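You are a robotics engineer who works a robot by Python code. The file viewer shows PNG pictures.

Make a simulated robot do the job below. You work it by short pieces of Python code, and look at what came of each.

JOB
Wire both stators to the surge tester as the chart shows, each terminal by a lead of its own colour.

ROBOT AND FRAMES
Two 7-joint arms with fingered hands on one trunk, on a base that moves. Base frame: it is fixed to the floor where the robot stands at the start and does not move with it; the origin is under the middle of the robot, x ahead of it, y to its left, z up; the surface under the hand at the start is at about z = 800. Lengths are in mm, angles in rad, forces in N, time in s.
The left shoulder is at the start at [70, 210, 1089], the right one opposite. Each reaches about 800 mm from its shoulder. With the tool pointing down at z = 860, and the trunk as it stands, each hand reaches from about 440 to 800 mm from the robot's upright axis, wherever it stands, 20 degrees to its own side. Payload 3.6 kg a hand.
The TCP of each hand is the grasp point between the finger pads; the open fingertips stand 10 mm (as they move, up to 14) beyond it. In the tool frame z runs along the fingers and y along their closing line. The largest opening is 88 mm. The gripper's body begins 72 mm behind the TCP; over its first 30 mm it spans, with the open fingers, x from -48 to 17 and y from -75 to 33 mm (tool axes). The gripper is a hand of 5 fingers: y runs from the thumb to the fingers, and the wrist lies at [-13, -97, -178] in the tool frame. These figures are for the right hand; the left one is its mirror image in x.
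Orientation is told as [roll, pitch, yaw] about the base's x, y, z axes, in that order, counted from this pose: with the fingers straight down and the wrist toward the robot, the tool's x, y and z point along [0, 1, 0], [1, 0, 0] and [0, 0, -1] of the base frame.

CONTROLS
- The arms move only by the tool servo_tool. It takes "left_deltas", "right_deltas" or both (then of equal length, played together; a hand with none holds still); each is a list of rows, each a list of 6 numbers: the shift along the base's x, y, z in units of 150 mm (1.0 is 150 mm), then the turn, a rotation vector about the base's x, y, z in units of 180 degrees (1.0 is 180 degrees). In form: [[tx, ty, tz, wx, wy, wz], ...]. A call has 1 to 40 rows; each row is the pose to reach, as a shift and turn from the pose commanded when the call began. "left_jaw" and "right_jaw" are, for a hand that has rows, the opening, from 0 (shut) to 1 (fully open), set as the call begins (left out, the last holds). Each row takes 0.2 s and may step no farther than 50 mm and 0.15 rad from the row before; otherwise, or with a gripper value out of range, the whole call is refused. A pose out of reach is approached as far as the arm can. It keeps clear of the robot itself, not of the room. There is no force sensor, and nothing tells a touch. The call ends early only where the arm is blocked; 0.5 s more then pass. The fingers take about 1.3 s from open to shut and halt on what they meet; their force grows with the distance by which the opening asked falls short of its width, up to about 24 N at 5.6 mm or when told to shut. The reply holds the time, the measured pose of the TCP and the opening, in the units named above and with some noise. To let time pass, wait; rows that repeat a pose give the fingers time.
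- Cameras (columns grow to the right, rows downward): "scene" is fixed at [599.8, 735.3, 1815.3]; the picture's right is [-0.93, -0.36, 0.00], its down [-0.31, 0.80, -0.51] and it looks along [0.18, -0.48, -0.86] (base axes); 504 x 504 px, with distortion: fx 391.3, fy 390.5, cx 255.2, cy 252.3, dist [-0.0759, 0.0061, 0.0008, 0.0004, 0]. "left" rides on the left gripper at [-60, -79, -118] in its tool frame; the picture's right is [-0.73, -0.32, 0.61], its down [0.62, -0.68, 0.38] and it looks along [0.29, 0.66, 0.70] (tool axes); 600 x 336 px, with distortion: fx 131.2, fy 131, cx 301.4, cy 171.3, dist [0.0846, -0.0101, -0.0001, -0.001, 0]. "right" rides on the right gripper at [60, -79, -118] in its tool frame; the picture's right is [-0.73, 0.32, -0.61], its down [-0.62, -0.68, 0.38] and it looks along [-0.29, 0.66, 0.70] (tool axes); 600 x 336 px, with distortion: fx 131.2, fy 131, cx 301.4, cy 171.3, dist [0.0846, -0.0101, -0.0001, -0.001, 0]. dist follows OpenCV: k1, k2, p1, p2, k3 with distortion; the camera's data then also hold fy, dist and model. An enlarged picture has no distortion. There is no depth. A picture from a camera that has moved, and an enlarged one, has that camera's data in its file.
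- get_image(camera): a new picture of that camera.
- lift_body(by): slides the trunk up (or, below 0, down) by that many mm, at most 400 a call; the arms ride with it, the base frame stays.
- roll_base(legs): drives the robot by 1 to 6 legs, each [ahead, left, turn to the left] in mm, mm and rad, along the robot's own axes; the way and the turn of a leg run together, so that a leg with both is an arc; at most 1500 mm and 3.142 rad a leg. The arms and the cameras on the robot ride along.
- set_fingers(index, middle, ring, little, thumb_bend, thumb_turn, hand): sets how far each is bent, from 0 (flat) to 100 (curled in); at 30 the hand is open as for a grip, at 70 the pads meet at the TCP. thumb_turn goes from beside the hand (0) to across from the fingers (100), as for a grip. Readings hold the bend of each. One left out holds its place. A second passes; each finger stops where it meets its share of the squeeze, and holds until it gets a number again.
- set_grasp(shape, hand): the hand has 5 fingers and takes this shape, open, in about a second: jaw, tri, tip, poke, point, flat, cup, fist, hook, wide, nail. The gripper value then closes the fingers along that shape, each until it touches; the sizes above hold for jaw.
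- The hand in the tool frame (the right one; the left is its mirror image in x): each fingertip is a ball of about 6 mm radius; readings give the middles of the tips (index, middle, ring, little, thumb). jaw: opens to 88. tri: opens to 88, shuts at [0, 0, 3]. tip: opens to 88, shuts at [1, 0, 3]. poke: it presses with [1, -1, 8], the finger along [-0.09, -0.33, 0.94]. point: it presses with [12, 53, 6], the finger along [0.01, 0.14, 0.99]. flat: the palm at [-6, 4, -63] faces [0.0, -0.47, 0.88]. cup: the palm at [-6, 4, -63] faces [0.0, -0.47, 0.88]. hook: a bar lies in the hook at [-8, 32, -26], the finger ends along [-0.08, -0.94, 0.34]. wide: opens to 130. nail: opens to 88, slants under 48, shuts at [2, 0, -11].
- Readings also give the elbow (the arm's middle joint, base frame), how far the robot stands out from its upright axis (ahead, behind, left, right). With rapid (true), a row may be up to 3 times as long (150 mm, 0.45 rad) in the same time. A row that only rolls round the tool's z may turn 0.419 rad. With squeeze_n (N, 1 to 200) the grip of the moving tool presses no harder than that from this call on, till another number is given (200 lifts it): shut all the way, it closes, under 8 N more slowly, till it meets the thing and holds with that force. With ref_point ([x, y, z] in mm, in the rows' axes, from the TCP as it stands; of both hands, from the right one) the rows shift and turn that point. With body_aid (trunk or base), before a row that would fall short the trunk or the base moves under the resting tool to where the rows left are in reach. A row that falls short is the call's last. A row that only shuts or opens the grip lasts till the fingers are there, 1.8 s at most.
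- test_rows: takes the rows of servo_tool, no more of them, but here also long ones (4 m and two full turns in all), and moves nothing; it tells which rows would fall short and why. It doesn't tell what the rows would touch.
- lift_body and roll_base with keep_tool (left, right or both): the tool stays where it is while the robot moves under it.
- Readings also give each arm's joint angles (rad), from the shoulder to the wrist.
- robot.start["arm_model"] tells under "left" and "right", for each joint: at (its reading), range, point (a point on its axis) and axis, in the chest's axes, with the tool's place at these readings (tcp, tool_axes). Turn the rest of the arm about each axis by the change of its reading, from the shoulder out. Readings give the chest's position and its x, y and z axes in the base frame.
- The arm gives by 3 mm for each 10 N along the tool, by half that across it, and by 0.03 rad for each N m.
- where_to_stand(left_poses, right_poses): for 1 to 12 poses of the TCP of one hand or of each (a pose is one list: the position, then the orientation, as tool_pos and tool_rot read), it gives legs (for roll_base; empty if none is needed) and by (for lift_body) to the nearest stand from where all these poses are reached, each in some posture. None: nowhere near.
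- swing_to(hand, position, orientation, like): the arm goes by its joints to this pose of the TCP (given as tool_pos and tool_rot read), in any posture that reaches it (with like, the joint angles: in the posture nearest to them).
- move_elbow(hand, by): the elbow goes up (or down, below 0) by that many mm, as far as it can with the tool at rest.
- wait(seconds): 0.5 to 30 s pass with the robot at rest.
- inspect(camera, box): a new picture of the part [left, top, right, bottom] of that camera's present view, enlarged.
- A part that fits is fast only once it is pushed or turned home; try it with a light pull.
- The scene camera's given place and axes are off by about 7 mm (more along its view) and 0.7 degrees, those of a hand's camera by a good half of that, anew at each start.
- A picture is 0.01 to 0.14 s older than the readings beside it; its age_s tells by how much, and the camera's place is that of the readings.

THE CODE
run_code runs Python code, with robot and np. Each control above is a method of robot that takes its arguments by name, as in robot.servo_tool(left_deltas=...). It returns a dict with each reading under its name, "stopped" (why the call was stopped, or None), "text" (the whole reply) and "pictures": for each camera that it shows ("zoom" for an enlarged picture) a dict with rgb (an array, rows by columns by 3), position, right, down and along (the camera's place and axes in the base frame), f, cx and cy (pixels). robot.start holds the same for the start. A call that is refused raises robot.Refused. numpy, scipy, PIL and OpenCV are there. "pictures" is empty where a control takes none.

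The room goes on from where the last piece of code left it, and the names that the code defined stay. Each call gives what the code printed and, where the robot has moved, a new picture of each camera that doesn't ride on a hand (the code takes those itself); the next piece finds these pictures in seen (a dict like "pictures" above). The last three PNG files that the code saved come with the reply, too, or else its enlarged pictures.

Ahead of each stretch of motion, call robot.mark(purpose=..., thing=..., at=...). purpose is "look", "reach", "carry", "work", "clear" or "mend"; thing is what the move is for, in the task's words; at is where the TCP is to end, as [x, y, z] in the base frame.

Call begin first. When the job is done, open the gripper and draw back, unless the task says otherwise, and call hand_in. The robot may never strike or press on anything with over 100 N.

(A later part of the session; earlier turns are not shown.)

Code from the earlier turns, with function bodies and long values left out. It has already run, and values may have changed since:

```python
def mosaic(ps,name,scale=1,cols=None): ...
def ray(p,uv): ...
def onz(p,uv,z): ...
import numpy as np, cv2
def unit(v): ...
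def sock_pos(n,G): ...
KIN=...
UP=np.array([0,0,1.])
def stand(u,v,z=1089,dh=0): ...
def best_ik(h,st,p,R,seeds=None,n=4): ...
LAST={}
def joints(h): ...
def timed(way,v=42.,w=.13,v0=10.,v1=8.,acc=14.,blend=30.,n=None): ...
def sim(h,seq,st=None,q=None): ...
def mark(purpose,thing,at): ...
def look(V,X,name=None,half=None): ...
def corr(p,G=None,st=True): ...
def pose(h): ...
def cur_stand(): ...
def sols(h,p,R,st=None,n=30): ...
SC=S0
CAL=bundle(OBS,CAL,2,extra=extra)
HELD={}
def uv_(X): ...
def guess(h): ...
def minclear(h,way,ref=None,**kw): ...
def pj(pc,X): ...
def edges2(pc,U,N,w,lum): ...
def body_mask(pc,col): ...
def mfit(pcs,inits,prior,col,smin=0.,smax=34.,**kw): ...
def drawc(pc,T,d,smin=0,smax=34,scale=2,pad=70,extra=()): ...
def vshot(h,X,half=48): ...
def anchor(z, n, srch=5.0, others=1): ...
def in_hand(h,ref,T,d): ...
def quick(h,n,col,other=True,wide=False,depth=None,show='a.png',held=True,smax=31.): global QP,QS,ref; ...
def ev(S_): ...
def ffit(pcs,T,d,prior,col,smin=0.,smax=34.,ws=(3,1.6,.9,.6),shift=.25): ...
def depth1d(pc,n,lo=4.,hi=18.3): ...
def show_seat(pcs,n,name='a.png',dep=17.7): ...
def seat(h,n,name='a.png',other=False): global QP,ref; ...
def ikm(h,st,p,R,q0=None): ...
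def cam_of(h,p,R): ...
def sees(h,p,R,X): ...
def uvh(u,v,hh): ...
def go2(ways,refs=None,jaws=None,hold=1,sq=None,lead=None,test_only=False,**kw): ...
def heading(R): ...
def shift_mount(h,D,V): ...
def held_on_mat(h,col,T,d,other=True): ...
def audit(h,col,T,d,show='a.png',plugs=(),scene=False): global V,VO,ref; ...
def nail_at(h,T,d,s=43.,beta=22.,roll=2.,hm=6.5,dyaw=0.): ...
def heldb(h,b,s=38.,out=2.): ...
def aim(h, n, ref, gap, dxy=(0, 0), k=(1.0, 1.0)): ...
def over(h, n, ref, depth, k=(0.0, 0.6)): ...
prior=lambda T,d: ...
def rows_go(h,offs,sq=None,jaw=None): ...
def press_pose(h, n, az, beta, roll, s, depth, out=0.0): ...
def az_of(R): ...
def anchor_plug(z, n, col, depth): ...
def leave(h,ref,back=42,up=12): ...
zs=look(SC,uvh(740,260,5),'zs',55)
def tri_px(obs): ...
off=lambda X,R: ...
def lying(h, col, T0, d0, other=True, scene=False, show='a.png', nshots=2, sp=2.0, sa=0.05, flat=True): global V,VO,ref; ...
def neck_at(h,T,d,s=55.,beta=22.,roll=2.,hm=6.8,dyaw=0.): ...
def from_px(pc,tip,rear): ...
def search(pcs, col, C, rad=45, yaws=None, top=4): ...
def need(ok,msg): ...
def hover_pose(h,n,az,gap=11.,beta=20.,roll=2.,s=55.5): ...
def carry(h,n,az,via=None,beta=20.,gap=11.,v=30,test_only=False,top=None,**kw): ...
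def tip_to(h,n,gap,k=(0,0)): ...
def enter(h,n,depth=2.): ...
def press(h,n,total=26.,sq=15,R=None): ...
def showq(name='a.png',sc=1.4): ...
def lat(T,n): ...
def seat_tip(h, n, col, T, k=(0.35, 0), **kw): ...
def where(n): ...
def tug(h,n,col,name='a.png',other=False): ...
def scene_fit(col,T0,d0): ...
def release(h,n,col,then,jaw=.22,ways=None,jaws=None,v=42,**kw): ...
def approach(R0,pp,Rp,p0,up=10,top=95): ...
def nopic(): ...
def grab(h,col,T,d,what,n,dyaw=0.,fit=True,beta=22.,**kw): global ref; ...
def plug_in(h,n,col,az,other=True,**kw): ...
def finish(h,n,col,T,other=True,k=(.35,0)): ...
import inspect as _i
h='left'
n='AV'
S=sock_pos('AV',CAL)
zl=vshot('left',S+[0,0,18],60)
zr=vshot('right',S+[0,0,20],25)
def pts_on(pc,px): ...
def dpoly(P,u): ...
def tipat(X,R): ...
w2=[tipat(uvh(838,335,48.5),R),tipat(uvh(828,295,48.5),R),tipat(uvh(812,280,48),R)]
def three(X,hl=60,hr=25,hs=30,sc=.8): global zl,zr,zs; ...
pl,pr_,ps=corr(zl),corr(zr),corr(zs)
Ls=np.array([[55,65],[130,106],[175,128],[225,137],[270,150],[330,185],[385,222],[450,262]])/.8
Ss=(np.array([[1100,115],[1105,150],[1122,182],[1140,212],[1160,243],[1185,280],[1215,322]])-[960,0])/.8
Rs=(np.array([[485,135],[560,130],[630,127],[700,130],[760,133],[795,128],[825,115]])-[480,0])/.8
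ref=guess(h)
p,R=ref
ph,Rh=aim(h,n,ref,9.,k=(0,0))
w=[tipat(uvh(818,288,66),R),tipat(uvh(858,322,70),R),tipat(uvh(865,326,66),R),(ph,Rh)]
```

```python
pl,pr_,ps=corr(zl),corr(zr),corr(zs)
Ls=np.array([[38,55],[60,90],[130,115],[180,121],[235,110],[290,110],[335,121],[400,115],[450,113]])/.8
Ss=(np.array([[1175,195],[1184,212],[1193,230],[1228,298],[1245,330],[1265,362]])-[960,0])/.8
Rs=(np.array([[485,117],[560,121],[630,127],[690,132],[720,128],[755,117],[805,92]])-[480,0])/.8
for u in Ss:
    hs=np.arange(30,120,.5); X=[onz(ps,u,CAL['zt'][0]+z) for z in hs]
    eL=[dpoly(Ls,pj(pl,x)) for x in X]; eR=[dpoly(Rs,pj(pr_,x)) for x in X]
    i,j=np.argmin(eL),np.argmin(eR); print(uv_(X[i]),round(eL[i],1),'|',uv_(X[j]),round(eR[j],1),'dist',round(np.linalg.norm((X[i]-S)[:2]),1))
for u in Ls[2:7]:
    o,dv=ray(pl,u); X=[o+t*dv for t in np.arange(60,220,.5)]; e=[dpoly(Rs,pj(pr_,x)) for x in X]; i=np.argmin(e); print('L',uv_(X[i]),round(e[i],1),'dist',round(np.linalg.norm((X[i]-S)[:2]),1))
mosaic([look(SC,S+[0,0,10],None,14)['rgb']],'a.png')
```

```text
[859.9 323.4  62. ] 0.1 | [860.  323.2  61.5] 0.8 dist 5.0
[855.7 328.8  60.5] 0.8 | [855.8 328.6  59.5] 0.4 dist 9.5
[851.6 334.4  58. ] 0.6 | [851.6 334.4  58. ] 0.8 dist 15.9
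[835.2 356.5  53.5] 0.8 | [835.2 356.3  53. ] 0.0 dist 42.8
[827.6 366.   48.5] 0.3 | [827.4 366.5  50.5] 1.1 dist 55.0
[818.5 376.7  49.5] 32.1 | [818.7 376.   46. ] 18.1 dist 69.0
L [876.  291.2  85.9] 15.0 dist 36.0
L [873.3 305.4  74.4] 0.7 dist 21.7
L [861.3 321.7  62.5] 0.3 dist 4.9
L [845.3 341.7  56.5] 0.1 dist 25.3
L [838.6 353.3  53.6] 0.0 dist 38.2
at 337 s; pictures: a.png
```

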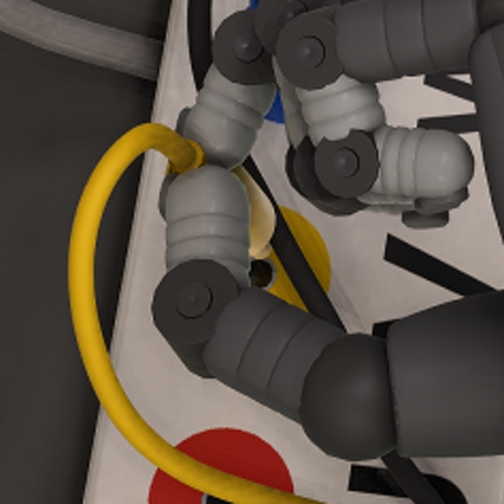

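```python
p,R=ref; Tt,dt=HELD[h]
w=[tipat(uvh(862,323,49),R),tipat(uvh(838,304,48.5),R),tipat(uvh(810,290,48.5),R),tipat(uvh(795,284,38),R),tipat(uvh(765,268,34),R)]
print(minclear(h,w,ref,table=True))
mark('mend','black cable, drawn off stator A terminal V',w[-1][0])
go2({h:w},{h:ref},v=11,v0=4,v1=4,blend=8)
three(uvh(810,310,45),75,40,55)
```

```text
((5.6, 'itip', 'AW', 1), 10)
13 rows left t 339.6 off [-3.5 -0.8 -2.6] q [ 1.1   0.97 -1.54  2.06 -0.47 -0.39  0.29] gap 11.4
at 340 s; pictures: scene, a.png
```

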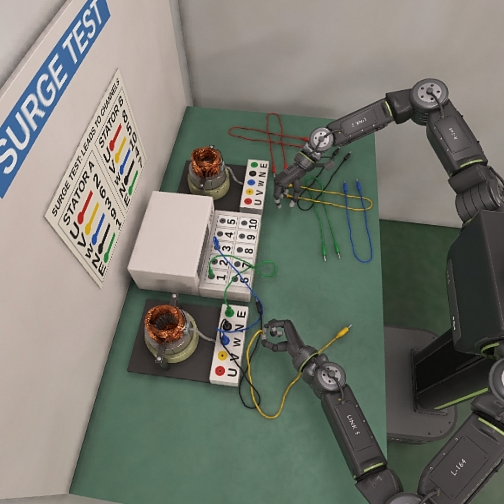

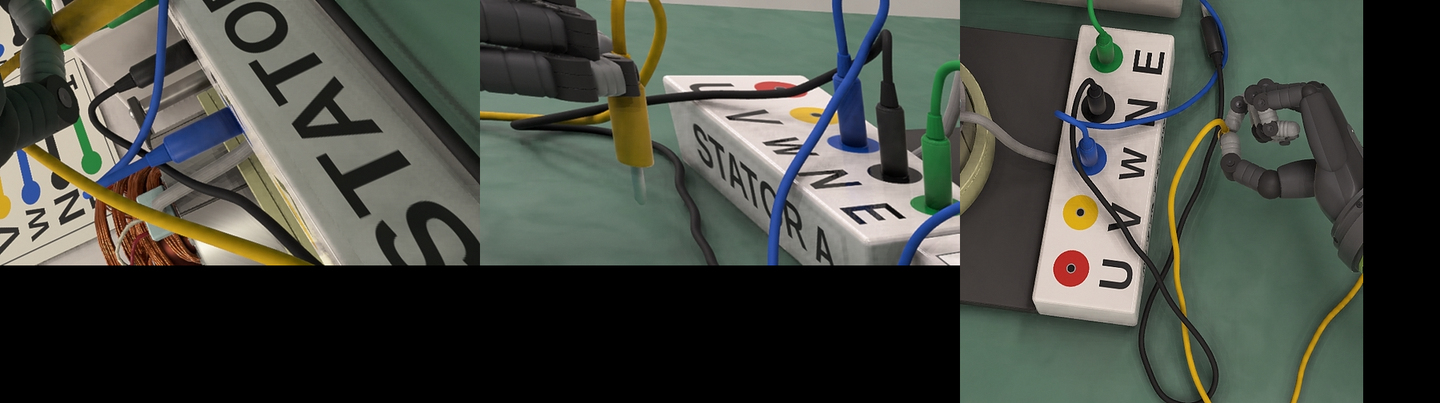

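```python
T,d,q=quick(h,n,'y',other=True,wide=2,smax=44)
p,R=ref; Tt,dt=HELD[h]
w=[tipat(uvh(800,305,57),R),tipat(uvh(838,332,60),R),tipat(uvh(858,333,59),R),tipat(uvh(864.5,326.5,52.5),R)]
print(minclear(h,w,ref,table=True))
showq()
```

```text
t 339.6 beta 6.5 skew -3.5 s 55.3 out 2.7 y -2.5 gap 11.4 | tip-socket u,v,z [-99.96 -53.03 -13.56] top leans [ 6.3 -2.3] q [0.13 0.89] sd [0.3  0.81 0.3 ] [[], [('AU', 0.01)]] 2.3+1.7s
((15.8, 'idip', 'AW', 11), 12)
at 340 s; pictures: a.png
```

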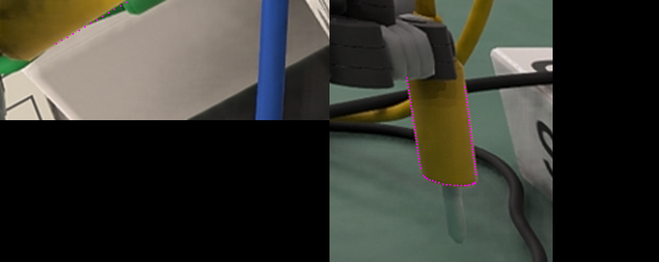

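```python
mark('carry','yellow plug, back to stator A terminal V',w[-1][0])
go2({h:w},{h:ref},v=14,v0=6,v1=3,blend=8)
T,d,q=quick(h,n,'y',other=True,wide=2,smax=44)
three(S+[0,0,15],55,22,18)
```

```text
12 rows left t 342.1 off [-0.  -1.5  1.2] q [ 1.16  0.91 -1.42  1.65 -0.42 -0.01  0.31] gap 11.9 
  t 342.1 beta 4.5 skew 0.9 s 54.4 out 2.8 y -3.0 gap 11.9 | tip-socket u,v,z [0.58 1.01 9.82] top leans [8.6 2. ] q [0.67 0.78] sd [0.25 0.13 0.13] [[], []] 1.9+2.4s
at 342 s; pictures: scene, a.png
```

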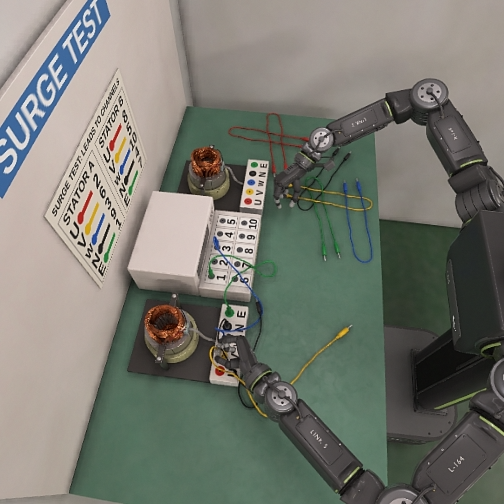

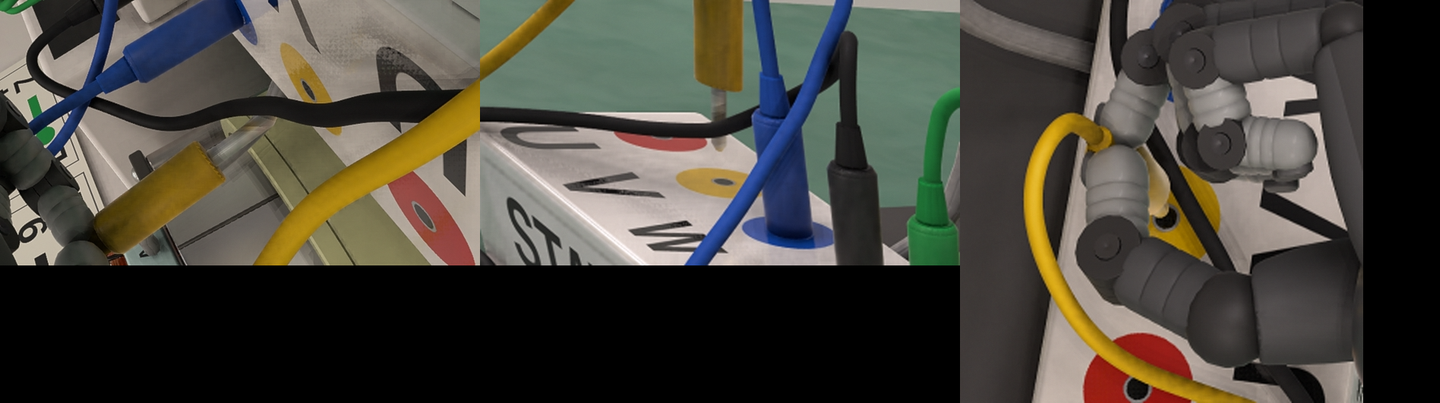

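```python
pl,pr_,ps=corr(zl),corr(zr),corr(zs)
Ls=np.array([[38,55],[60,92],[130,116],[175,123],[235,109],[280,106],[320,117],[400,105],[450,103]])/.8
Ss=(np.array([[1158,140],[1180,180],[1193,207],[1210,245],[1222,265]])-[960,0])/.8
Rs=(np.array([[485,115],[560,119],[630,125],[690,130],[720,127],[755,117],[805,92]])-[480,0])/.8
for u in Ss:
    hs=np.arange(30,120,.5); X=[onz(ps,u,CAL['zt'][0]+z) for z in hs]
    eL=[dpoly(Ls,pj(pl,x)) for x in X]; eR=[dpoly(Rs,pj(pr_,x)) for x in X]
    i,j=np.argmin(eL),np.argmin(eR); print(uv_(X[i]),round(eL[i],1),'|',uv_(X[j]),round(eR[j],1),'dist',round(np.linalg.norm((X[i]-S)[:2]),1))
print(pj(ps,S)*.8+[960,0])
mosaic([look(SC,uvh(800,390,20),None,45)['rgb']],'a.png')
```

```text
[866.7 314.2  68.5] 0.1 | [866.8 313.9  67.5] 1.1 dist 11.3
[860.8 321.4  64.5] 0.1 | [861. 321.  63.] 0.3 dist 5.4
[857.3 326.1  61. ] 0.4 | [857.3 326.   60.5] 1.1 dist 7.3
[852.5 333.2  57.5] 0.7 | [852.3 333.5  59. ] 0.5 dist 14.4
[849.2 337.1  57. ] 0.9 | [849.1 337.4  58. ] 0.1 dist 19.4
[1166.11141788  217.53462419]
at 342 s; pictures: a.png
```

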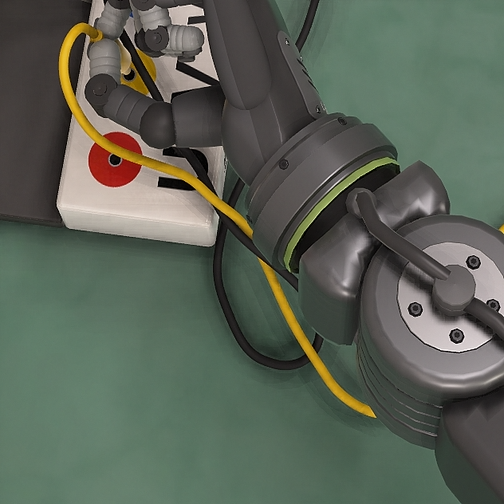

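```python
mark('work','yellow plug into stator A terminal V',ref[0]-[0,0,26])
tip_to(h,n,2.0,(-.55,0)); T,d,q=quick(h,n,'y',wide=1,smax=44)
three(S+[0,0,12],45,18,14)
```

```text
3 rows left t 342.9 off [-1.2 -1.2 -1.5] q [ 1.28  0.9  -1.57  1.62 -0.35 -0.01  0.37] gap 11.9 
  t 342.9 beta 4.6 skew 0.9 s 56.0 out 3.2 y -2.8 gap 11.9 | tip-socket u,v,z [-0.17 -0.24 -0.86] top leans [13.   1.7] q [0.67 0.58] sd [0.24 0.13 0.09] [[], []] 1.7+1.2s
at 343 s; pictures: scene, a.png
```

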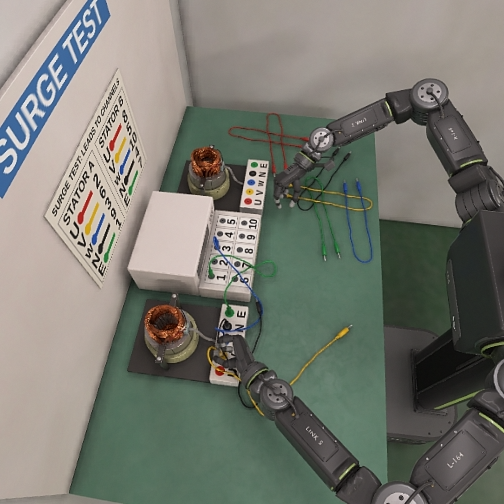

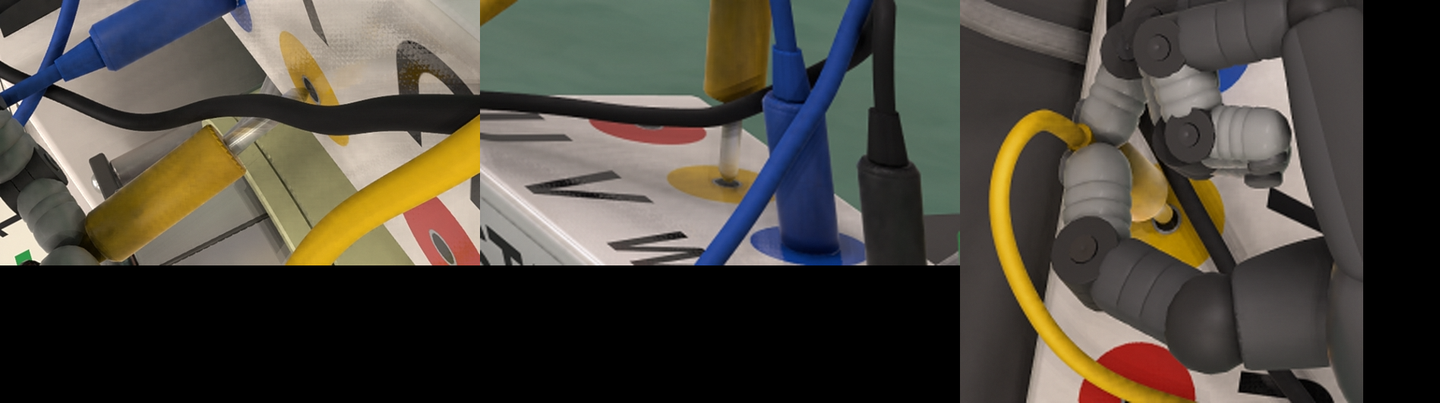

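```python
def lean_pose(h,n,depth,frac):
    p,R=ref; Tt,dt=HELD[h]; d=R@dt; s=(Tt-pcen(h))@dt; P=Tt-s*dt; dd=unit(d*frac-UP*(1-frac)); S=sock_pos(n,CAL)
    return S+dd*(depth-s)-R@P,R
w=[lean_pose(h,n,3.,.92),lean_pose(h,n,5.,.68)]
go2({h:w},{h:ref},v=2.2,v0=2,v1=1.5,blend=0,sq=13)
T,d,q=quick(h,n,'y',wide=1,smax=44)
three(S+[0,0,12],45,18,14)
```

```text
4 rows left t 343.8 off [-1.4 -0.7 -0.8] q [ 1.26  0.91 -1.57  1.64 -0.36 -0.02  0.36] gap 12.5 
  t 343.8 beta 9.6 skew -0.4 s 56.4 out 4.0 y -2.2 gap 12.5 | tip-socket u,v,z [-0.72 -1.1  -5.87] top leans [8.  0.8] q [0.69 0.58] sd [0.26 0.14 0.08] [[], []] 2.1+1.0s
at 344 s; pictures: scene, a.png
```

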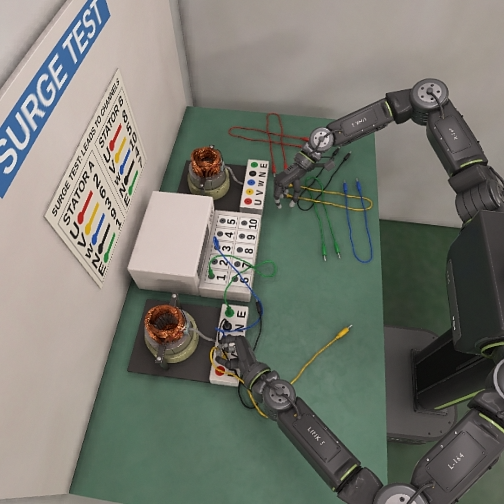

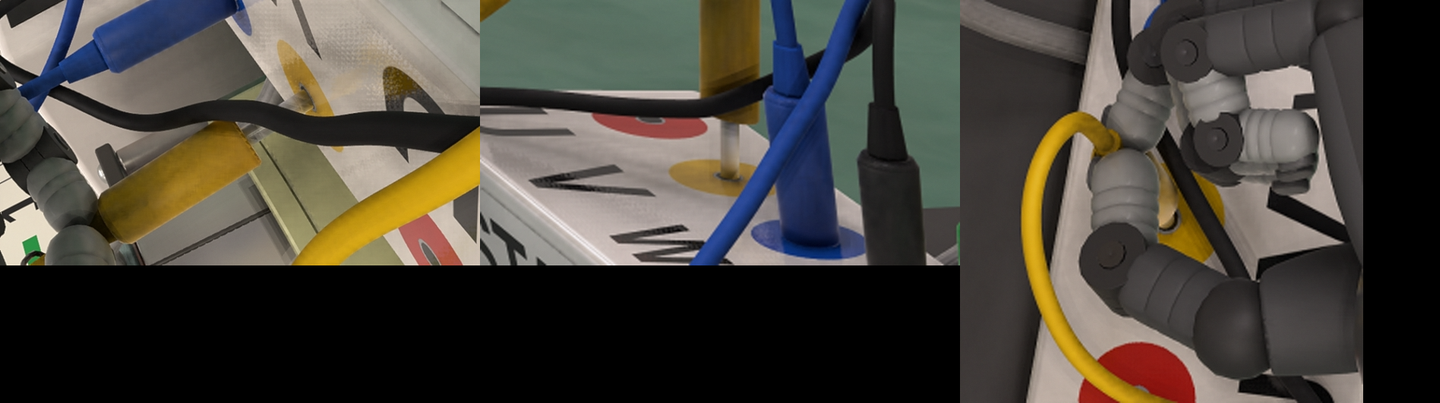

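```python
def press(h,n,total=26.,sq=15,R=None,start=4.5):
    p,R0=ref; R=R0 if R is None else R; Tt,dt=HELD[h]; s=(Tt-pcen(h))@dt; P=Tt-s*dt; a=sock_pos(n,CAL)+[0,0,s-start]-R@P; z0=pose(h)[0][2]
    go2({h:[(a,R),(a-[0,0,total-start],R)]},{h:ref},sq=sq,v=4.5,w=.06,v0=2.2,v1=3.5,acc=1.2,blend=0); CM['short']=pose(h)[0][2]-(z0+a[2]-(total-start)-p[2]); print('  short',round(CM['short'],1),'thumb',LAST[h+'_fingertips'][4])
press(h,n,26,sq=13,start=7.5); D=seat(h,n,other=True); three(S+[0,0,12],45,18,14)
```

```text
8 rows left t 345.9 off [-0.1 -0.   5.2] q [ 1.17  0.91 -1.49  1.64 -0.39 -0.01  0.34] gap 11.8 
  short 5.3 thumb [0.3, -8.4, -11.8]
  depth [[(17.95, 1.3), (16.7, 1.17), (15.7, 0.2)], [(18.0, 1.95), (15.5, 0.64), (16.25, 0.46)]] [[], []] pinch-socket u,v,z [-4.6  0.7 35.8] gap 11.8
at 346 s; pictures: scene, a.png
```

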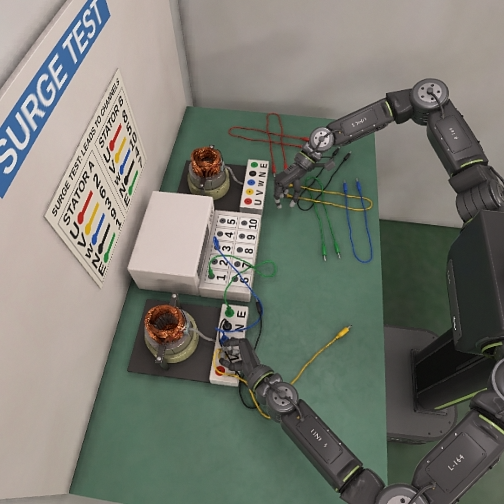

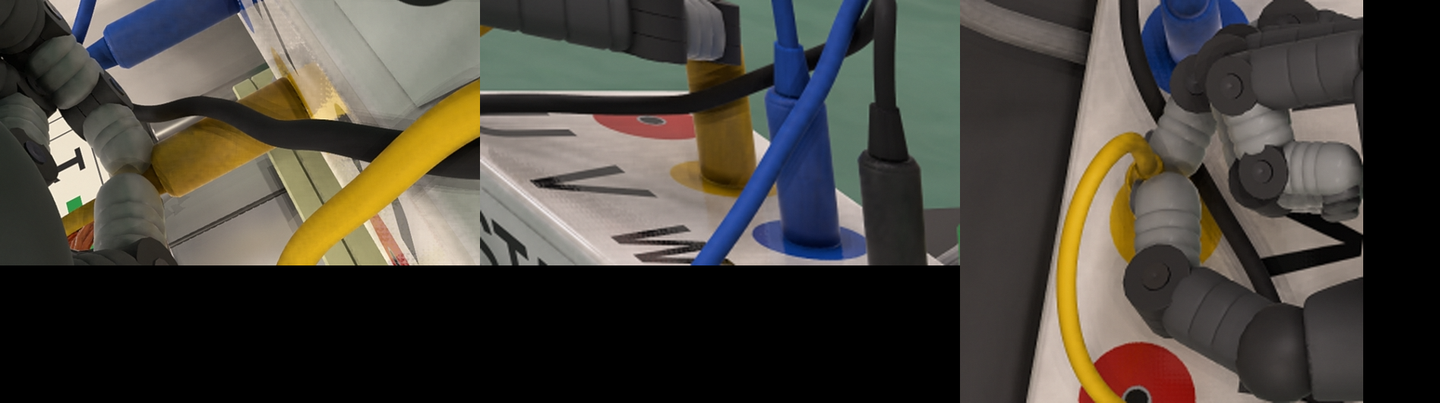

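```python
D=tug(h,n,'y',other=True)
a=look(SC,uvh(690,-330,0),None,95); b=look(SC,uvh(800,90,30),None,70)
mosaic([cv2.resize(a['rgb'],None,fx=1.6,fy=1.6,interpolation=cv2.INTER_CUBIC),cv2.resize(b['rgb'],None,fx=1.6,fy=1.6,interpolation=cv2.INTER_CUBIC)],'a.png')
```

```text
t 346.9 asked [0.  0.  8.3] moved [1.9 1.2 2.6] thumb [-2.2, -8.0, -11.1] gap 12.8 
  depth [[(17.45, 1.32), (16.3, 0.68), (18.0, 0.59)], [(17.85, 2.01), (16.3, 0.64), (15.25, 0.61)]] [[], []] pinch-socket u,v,z [-3.3  0.4 38.8] gap 12.8
at 347 s; pictures: scene, a.png
```

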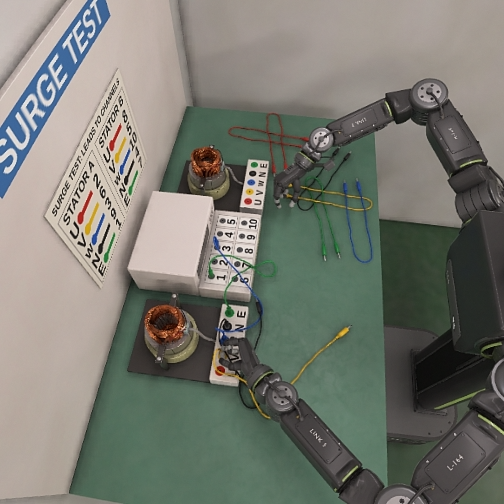

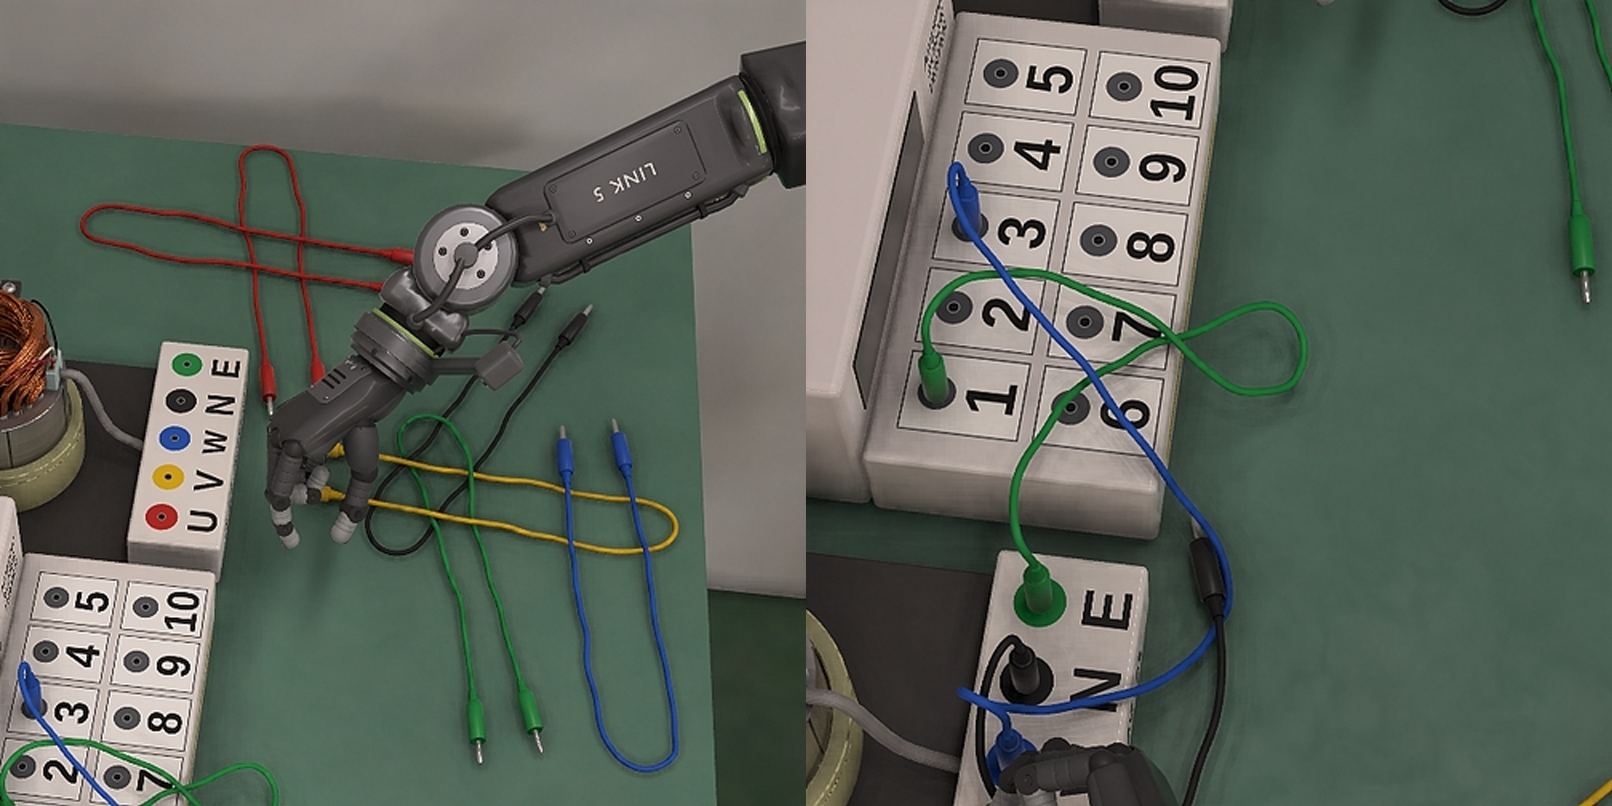

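```python
ims=[look(SC,uvh(800,-480,0),None,14)['rgb'],look(SC,uvh(665,-255,0),None,22)['rgb'],look(SC,uvh(530,-245,0),None,18)['rgb']]
mosaic(ims,'a.png')
print({k:v for k,v in LAST.items() if 'stand' in k or 'out' in k}); print(LAST['text'][-900:])
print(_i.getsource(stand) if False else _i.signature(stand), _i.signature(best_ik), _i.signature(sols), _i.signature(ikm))
```

```text
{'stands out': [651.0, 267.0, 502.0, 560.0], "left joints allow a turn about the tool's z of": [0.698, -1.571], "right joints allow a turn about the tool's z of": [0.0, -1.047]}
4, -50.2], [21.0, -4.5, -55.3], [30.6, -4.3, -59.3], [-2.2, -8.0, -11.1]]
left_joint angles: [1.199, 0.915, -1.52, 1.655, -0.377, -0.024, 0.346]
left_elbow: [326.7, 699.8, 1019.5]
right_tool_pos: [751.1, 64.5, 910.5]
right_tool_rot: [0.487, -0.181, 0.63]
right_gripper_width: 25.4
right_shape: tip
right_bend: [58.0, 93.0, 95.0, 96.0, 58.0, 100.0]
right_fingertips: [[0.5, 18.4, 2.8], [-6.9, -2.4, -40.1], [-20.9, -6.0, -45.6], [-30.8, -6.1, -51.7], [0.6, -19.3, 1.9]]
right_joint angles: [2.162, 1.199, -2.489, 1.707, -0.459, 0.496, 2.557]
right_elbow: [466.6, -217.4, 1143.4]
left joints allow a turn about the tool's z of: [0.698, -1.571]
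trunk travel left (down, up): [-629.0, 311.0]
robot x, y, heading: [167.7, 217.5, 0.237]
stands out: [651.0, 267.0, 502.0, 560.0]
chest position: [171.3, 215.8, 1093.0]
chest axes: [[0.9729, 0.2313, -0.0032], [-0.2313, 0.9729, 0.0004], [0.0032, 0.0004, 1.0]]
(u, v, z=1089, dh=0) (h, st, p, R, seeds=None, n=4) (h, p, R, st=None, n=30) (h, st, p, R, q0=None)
at 347 s; pictures: a.png
```

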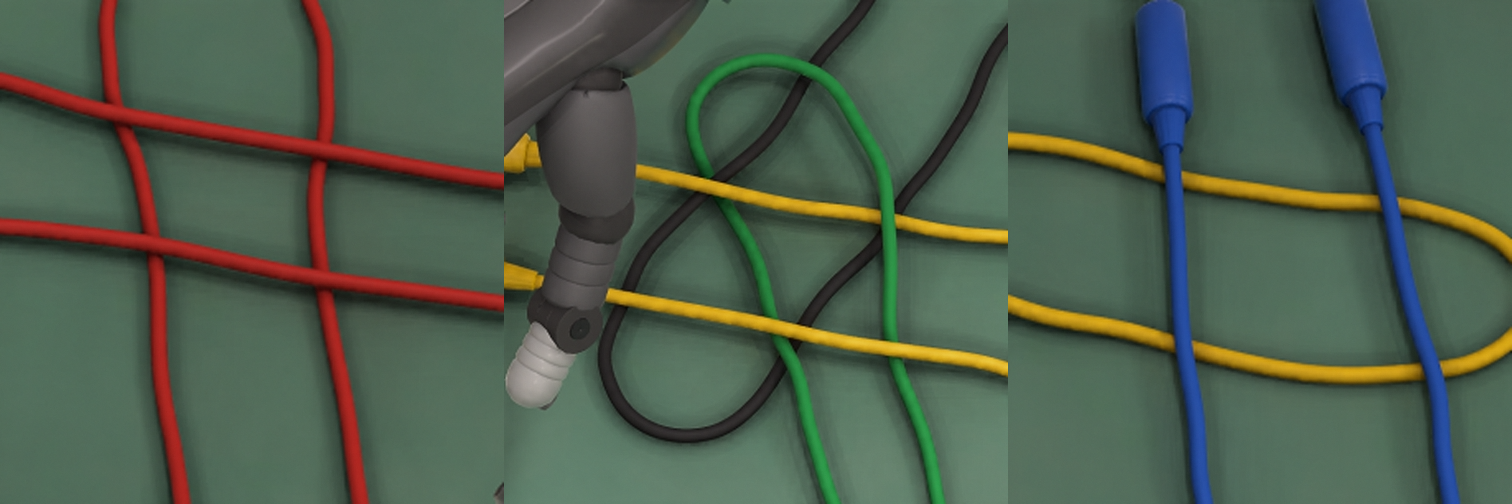

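```python
X=uvh(870,90,80)
zs=look(SC,X,None,42); zr=vshot('right',X,60); print(sees('right',*guess('right'),X), sees('left',*guess('left'),X))
zl=vshot('left',X,70)
mosaic([cv2.resize(zs['rgb'],None,fx=1.3,fy=1.3),zr['rgb'],zl['rgb']],'a.png')
# lead length from the untouched blue lead
b=look(SC,uvh(690,-330,0),None,95); pb=corr(b)
P=np.array([[568,485],[572,560],[588,660],[598,715],[620,755],[650,770],[675,748],[672,690],[652,610],[640,530],[628,480]])/1.6
W=np.array([onz(pb,u,CAL['zt'][0]+2) for u in P]); print('len',np.linalg.norm(np.diff(W,axis=0),axis=1).sum())
```

```text
d357 hd49 el25 d343 hd-69 el-3
len 546.8967698970863
at 347 s; pictures: a.png
```

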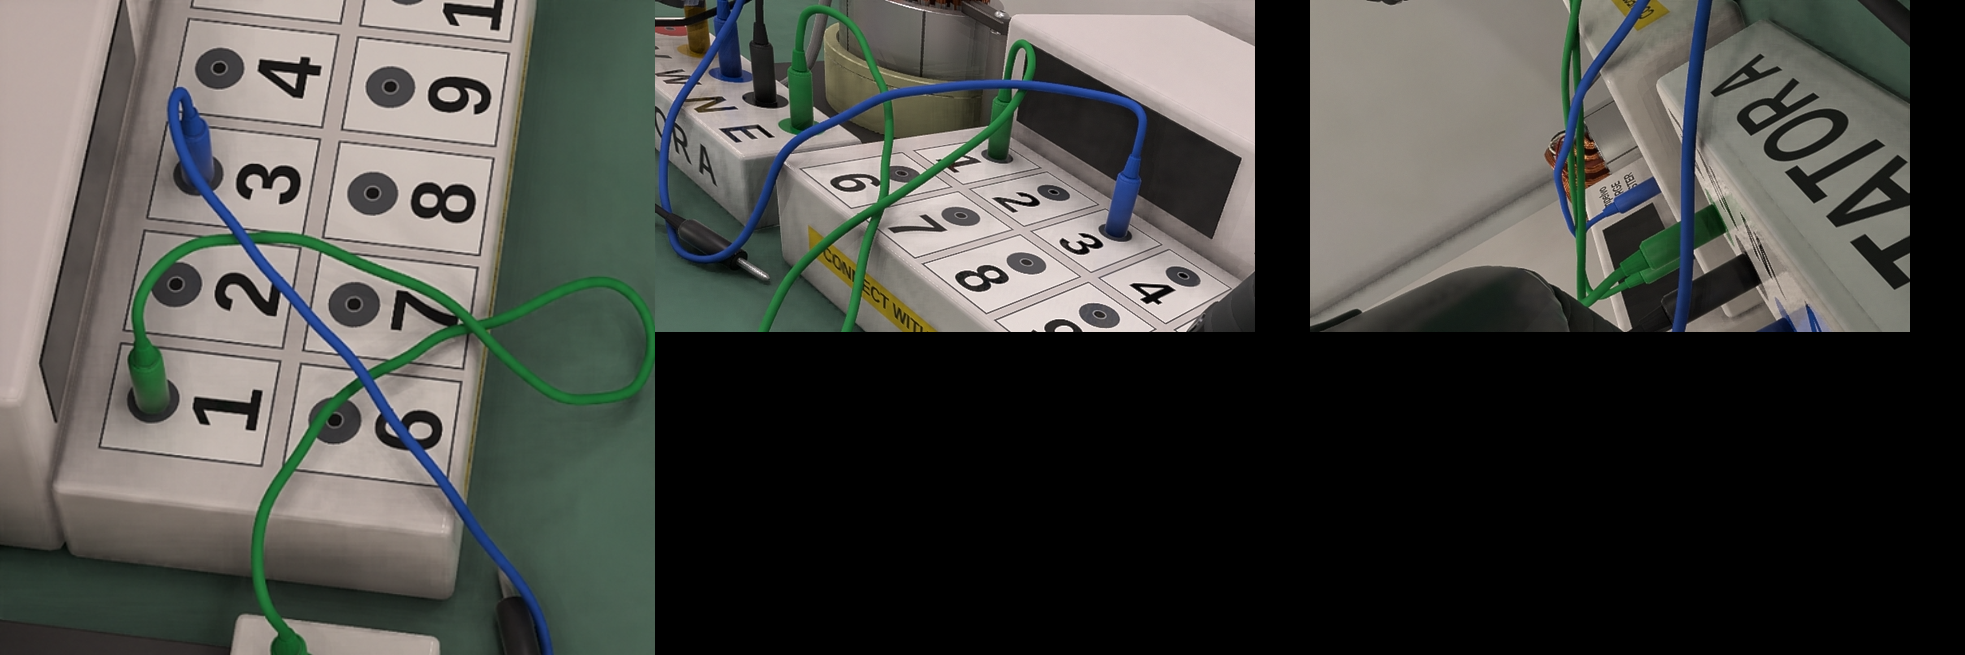

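```python
ps,pr_=corr(zs),corr(zr)
def curve(ps,Ss,p2,R2,lo=0,hi=170,pr=True):
    out=[]
    for u in Ss:
        hs=np.arange(lo,hi,.5); X=[onz(ps,u,CAL['zt'][0]+z) for z in hs]; e=[dpoly(R2,pj(p2,x)) for x in X]; j=np.argmin(e); out.append(X[j])
        if pr: print(uv_(X[j]).round(0),round(e[j],1),end=' | ')
    print(); return np.array(out)
CB={}
o=np.array([655,0])
print('blue'); CB['b']=curve(ps,np.array([[178,100],[190,170],[245,240],[290,300],[350,360],[410,440],[455,500],[505,565],[540,625]])/1.3,pr_,np.array([[1140,150],[1141,115],[1120,101],[1050,88],[960,87],[885,100],[820,127],[785,152],[765,205],[735,252],[700,258]])-o)
print('green from 1'); CB['g1']=curve(ps,np.array([[138,310],[160,265],[215,240],[290,238],[350,260],[430,295],[480,330],[520,375],[570,400]])/1.3,pr_,np.array([[1008,75],[1018,45],[1031,55],[1025,85],[1000,115],[940,162],[880,205],[815,255],[780,295],[765,330]])-o)
print('green from AE'); CB['g2']=curve(ps,np.array([[265,600],[260,540],[285,470],[330,405],[370,372],[430,340],[480,325],[540,305],[600,283]])/1.3,pr_,np.array([[800,45],[803,15],[825,10],[852,28],[875,75],[888,130],[885,190],[872,235],[858,280],[848,330]])-o)
T,d=search([corr(look(SC,uvh(540,190,6),None,45))],'y',uvh(540,190,6),45,None,1)[0]
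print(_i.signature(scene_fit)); Ty=scene_fit('y',T,d); print(Ty)
```

```text
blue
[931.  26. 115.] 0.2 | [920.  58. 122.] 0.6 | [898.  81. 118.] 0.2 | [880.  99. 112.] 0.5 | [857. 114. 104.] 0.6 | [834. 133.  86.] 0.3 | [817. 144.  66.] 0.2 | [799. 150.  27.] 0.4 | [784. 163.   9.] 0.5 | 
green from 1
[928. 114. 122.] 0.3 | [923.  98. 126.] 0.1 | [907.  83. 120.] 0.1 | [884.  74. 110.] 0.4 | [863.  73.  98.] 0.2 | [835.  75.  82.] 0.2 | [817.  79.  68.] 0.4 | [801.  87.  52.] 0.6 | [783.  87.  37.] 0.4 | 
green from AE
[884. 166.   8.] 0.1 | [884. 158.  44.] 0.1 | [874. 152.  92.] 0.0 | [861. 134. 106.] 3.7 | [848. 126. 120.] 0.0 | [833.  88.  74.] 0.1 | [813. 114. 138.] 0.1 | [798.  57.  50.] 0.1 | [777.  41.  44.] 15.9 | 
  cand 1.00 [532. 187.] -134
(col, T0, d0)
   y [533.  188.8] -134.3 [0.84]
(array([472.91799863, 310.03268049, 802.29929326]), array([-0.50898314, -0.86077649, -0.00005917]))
at 347 s; pictures: 1647_zoom.png, 1648_zoom.png
```

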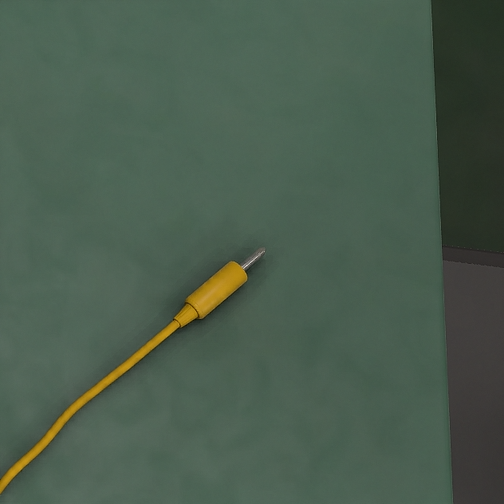

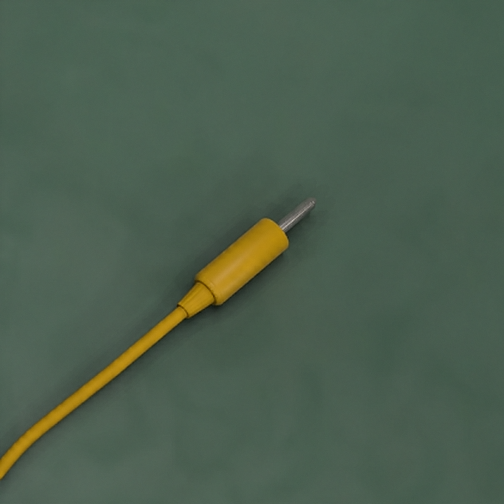

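```python
import itertools,time
Ty,dy=Ty
t0=time.time()
q0=joints('left'); out=[]
for u,v,dh,z in itertools.product((170,220),(170,260,350),(0,-15,-30),(1094,1170)):
    st=stand(u,v,z,np.radians(dh)) 
    r=[]
    for dyaw in (0,15):
        pp,Rp=neck_at('left',Ty,dy,s=54,dyaw=dyaw); r.append(best_ik('left',st,pp,Rp,n=2)[0])
    for az in (-5,10):
        p6,R6=press_pose('left','6',az,20,2,55.5,17.7,1.); r.append(best_ik('left',st,p6,R6,n=2)[0])
    print(u,v,dh,z,np.round(r,2))
print(time.time()-t0, cur_stand(), stand(220,170,1094,0), stand(220,170,1094,.1)); nopic()
```

```text
170 170 0 1094 [0.41 0.3  0.7  0.61]
170 170 0 1170 [0.57 0.47 0.63 0.55]
170 170 -15 1094 [0.22 0.12 0.97 0.71]
170 170 -15 1170 [0.4  0.3  1.03 0.86]
Traceback (most recent call last):
  File "code219", line 10, in <module>
    pp,Rp=neck_at('left',Ty,dy,s=54,dyaw=dyaw); r.append(best_ik('left',st,pp,Rp,n=2)[0])
                                                         ~~~~~~~~~~~~~~~~~~~~~~~~~~~~^^^
TypeError: 'NoneType' object is not subscriptable
at 347 s; pictures: none, as the robot has not moved
```

```python
print(cur_stand(), stand(220,170,1094,0), stand(220,170,1094,.1))
def bm(h,st,p,R,n=2):
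    r=best_ik(h,st,p,R,n=n); return (-1,np.zeros(7)) if r is None else (r[0],r[1])
for z in (1094,1150,1200):
  for u in (220,170):
    st=stand(u,170,z,0)
    for dyaw in (0,):
        pp,Rp=neck_at('left',Ty,dy,s=54,dyaw=dyaw); m,q=bm('left',st,pp,Rp,4); 
        w=leave('left',ref)+approach(ref[1],pp,Rp,ref[0],up=10)+[(pp,Rp)]; s=sim('left',timed([ref]+w),st,ikm('left',st,*ref,joints('left'))[1] if False else joints('left'))
        print(u,z,round(m,2),q.round(2),{k:np.round(v,2).tolist() for k,v in s.items()})
pp,Rp=neck_at('left',Ty,dy,s=54)
go2({'left':leave('left',ref)+approach(ref[1],pp,Rp,ref[0],up=10)+[(pp,Rp)]},{'left':ref},test_only=True); print(KIN['left']['rng'].T)
```

```text
(np.float64(171.7841083159418), np.float64(221.2881178741383), np.float64(0.23308925545758452), np.float64(1093.0)) (np.float64(173.30979720589488), np.float64(217.40219454378), np.float64(0.23988552049574677), 1094) (np.float64(173.30979720589488), np.float64(217.40219454378), np.float64(0.3398855204957468), 1094)
220 1094 0.24 [ 0.47  0.87 -0.88  2.28  1.02 -1.    0.43] {'err': 0.0, 'margin': 0.17, 'end': 0.24, 'elbow_min': 1019, 'q': [1.32, 0.98, -1.86, 2.28, 0.92, -0.55, 0.87]}
170 1094 0.41 [ 1.34  0.92 -1.82  2.1   1.18 -0.52  0.63] {'err': 0.0, 'margin': 0.2, 'end': 0.41, 'elbow_min': 1013, 'q': [1.59, 0.85, -2.12, 2.1, 1.11, -0.35, 0.81]}
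220 1150 0.36 [ 0.48  0.88 -1.06  2.16  0.95 -0.81  0.39] {'err': 0.0, 'margin': 0.26, 'end': 0.36, 'elbow_min': 1022, 'q': [1.11, 0.94, -1.79, 2.16, 0.82, -0.5, 0.81]}
170 1150 0.53 [ 1.29  0.85 -1.93  1.99  1.06 -0.38  0.68] {'err': 0.0, 'margin': 0.34, 'end': 0.51, 'elbow_min': 1018, 'q': [1.39, 0.82, -2.06, 1.99, 0.99, -0.31, 0.8]}
220 1200 0.49 [ 0.38  0.82 -1.04  2.02  0.93 -0.74  0.27] {'err': 0.0, 'margin': 0.36, 'end': 0.49, 'elbow_min': 1027, 'q': [0.96, 0.89, -1.76, 2.02, 0.75, -0.43, 0.76]}
170 1200 0.65 [ 0.55  0.78 -1.13  1.86  1.1  -0.71  0.18] {'err': 0.0, 'margin': 0.44, 'end': 0.51, 'elbow_min': 1028, 'q': [1.27, 0.77, -2.05, 1.86, 0.89, -0.24, 0.82]}
19 rows every row is in reach {'left': {'err': 0.0, 'margin': 0.17, 'end': 0.23, 'elbow_min': 1019, 'q': [1.29, 0.98, -1.82, 2.28, 0.91, -0.57, 0.87]}}
[[-1.15192 -0.40143 -2.56563  0.03491 -2.86234 -1.41372 -3.00197]
 [ 2.96706  2.56563  2.56563  2.51327  2.86234  1.41372  3.00197]]
at 347 s; pictures: scene
```

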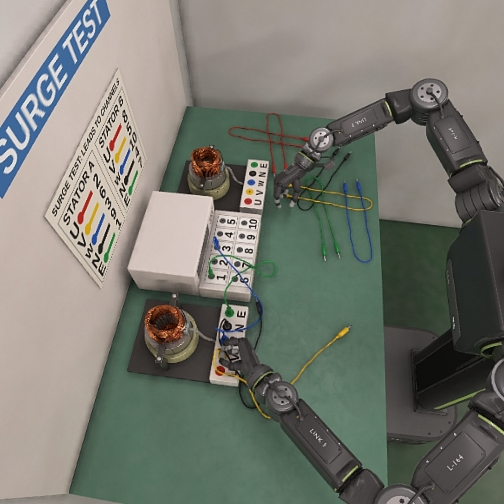

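```python
h='left'
pp,Rp=neck_at(h,Ty,dy,s=54)
release(h,'AV','y',approach(ref[1],pp,Rp,ref[0],up=10,top=105),jaw=.22)
mark('reach','other plug of the yellow lead',pp)
T,d=lying(h,'y',Ty,dy,other=False,scene=True)
```

```text
t 347.7 asked [ 0.   0.  -1.5] moved [0.4 0.1 0. ] thumb [-1.8, -17.0, -10.8] gap 32.6 
19 rows left t 351.8 off [ 0.2 -0.1  2.2] q [ 1.61  0.92 -2.13  2.33  0.78 -0.46  1.14] gap 33.0 
  plug [534.  188.9   6.1] yaw -134.3 slope -0.2 moved [0.9 0.4 0.1] q [0.83 0.49] fix ['1', '10', '2', '3', '6', '8', '9', 'AE', 'BV'] [0.6 0.5 0.6]
at 352 s; pictures: scene, a.png
```

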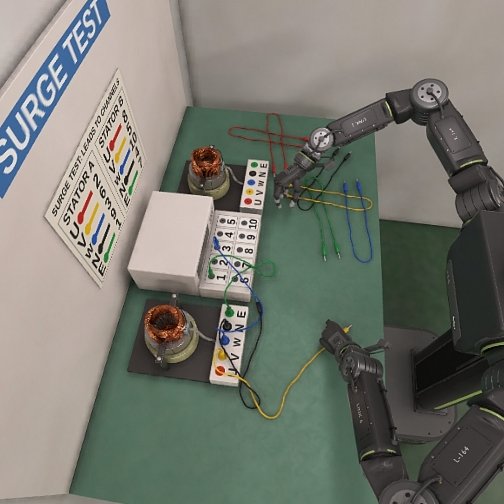

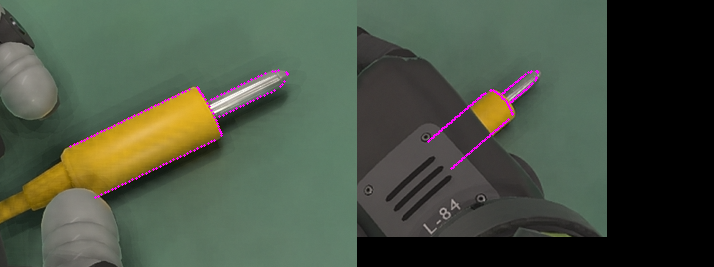

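```python
grab(h,'y',T,d,'yellow plug','6',fit=False)
X=sock_pos('6',CAL)+[0,0,25]
zs=look(SC,X,None,28); zr=vshot('right',X,36); zl=vshot('left',X,36)
mosaic([zs['rgb'],zr['rgb'],zl['rgb']],'b.png')
```

```text
4 rows left t 352.8 off [ 1.  -1.2 -0.4] q [ 1.58  0.91 -2.13  2.29  0.77 -0.44  1.13] gap 32.9 
  t 354.3 asked [0. 0. 0.] moved [ 0.8  0.6 -0.8] thumb [-1.7, -11.4, -11.9] gap 16.2 
  t 355.8 asked [ 0  0 23] moved [-0.4 -0.6 24.1] thumb [-2.2, -9.9, -11.7] gap 15.8 
  lifted {'beta': 17.0, 'skew': -2.6, 's': 54.9, 'out': 0.7, 'y': -2.2, 'gap': 15.8} [0.8]
at 356 s; pictures: scene, a.png, b.png
```

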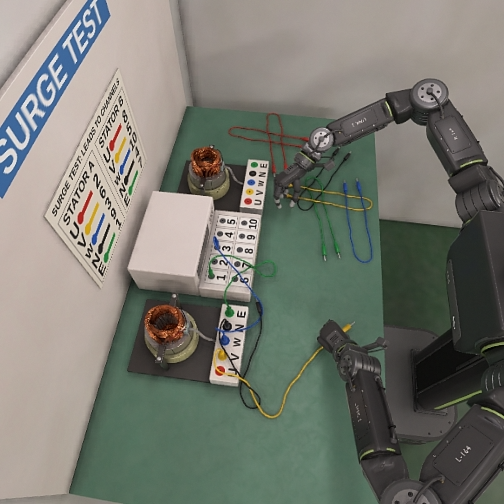

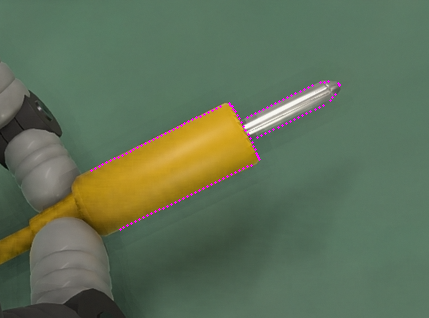

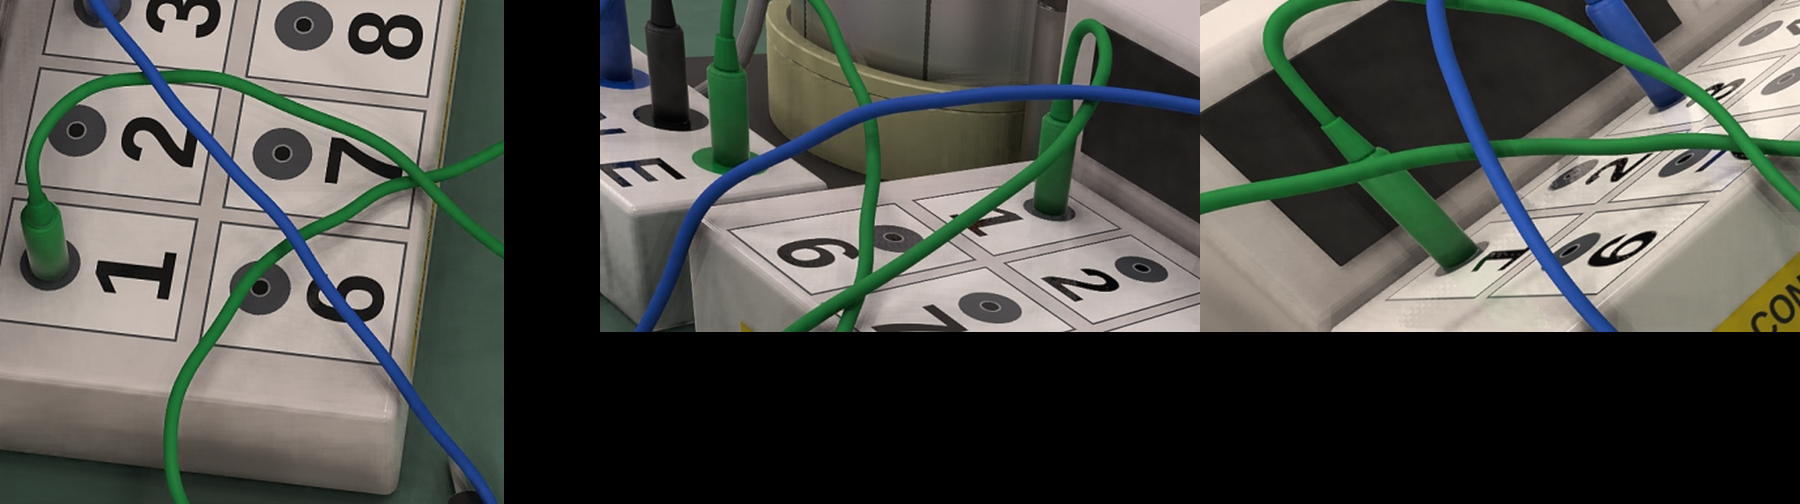

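```python
ps,pl,pr_=corr(zs),corr(zl),corr(zr); o=np.array([1200,0])
print('green from AE'); CB['g2']=curve(ps,np.array([[172,440],[185,375],[215,325],[250,275],[295,238],[340,215],[400,185]]),pl,np.array([[1200,200],[1300,182],[1380,165],[1470,150],[1560,147],[1660,143],[1720,140],[1800,148]])-o)
print('blue'); CB['b']=curve(ps,np.array([[180,110],[230,165],[280,220],[320,280],[360,335],[400,390]]),pl,np.array([[1437,0],[1445,60],[1475,135],[1520,215],[1560,275],[1605,330]])-o)
nopic()
```

```text
green from AE
[876. 188. 102.] 74.4 | [875. 170. 108.] 0.6 | [870. 150. 102.] 0.6 | [863. 129.  94.] 0.9 | [853. 111.  86.] 0.5 | [841.  98.  78.] 0.6 | [825.  81.  68.] 0.1 | 
blue
[890.  88. 114.] 0.3 | [873. 102. 110.] 0.2 | [856. 115. 103.] 0.1 | [843. 126.  90.] 0.5 | [830. 136.  76.] 0.4 | [817. 144.  58.] 0.2 |
at 356 s; pictures: a.png
```

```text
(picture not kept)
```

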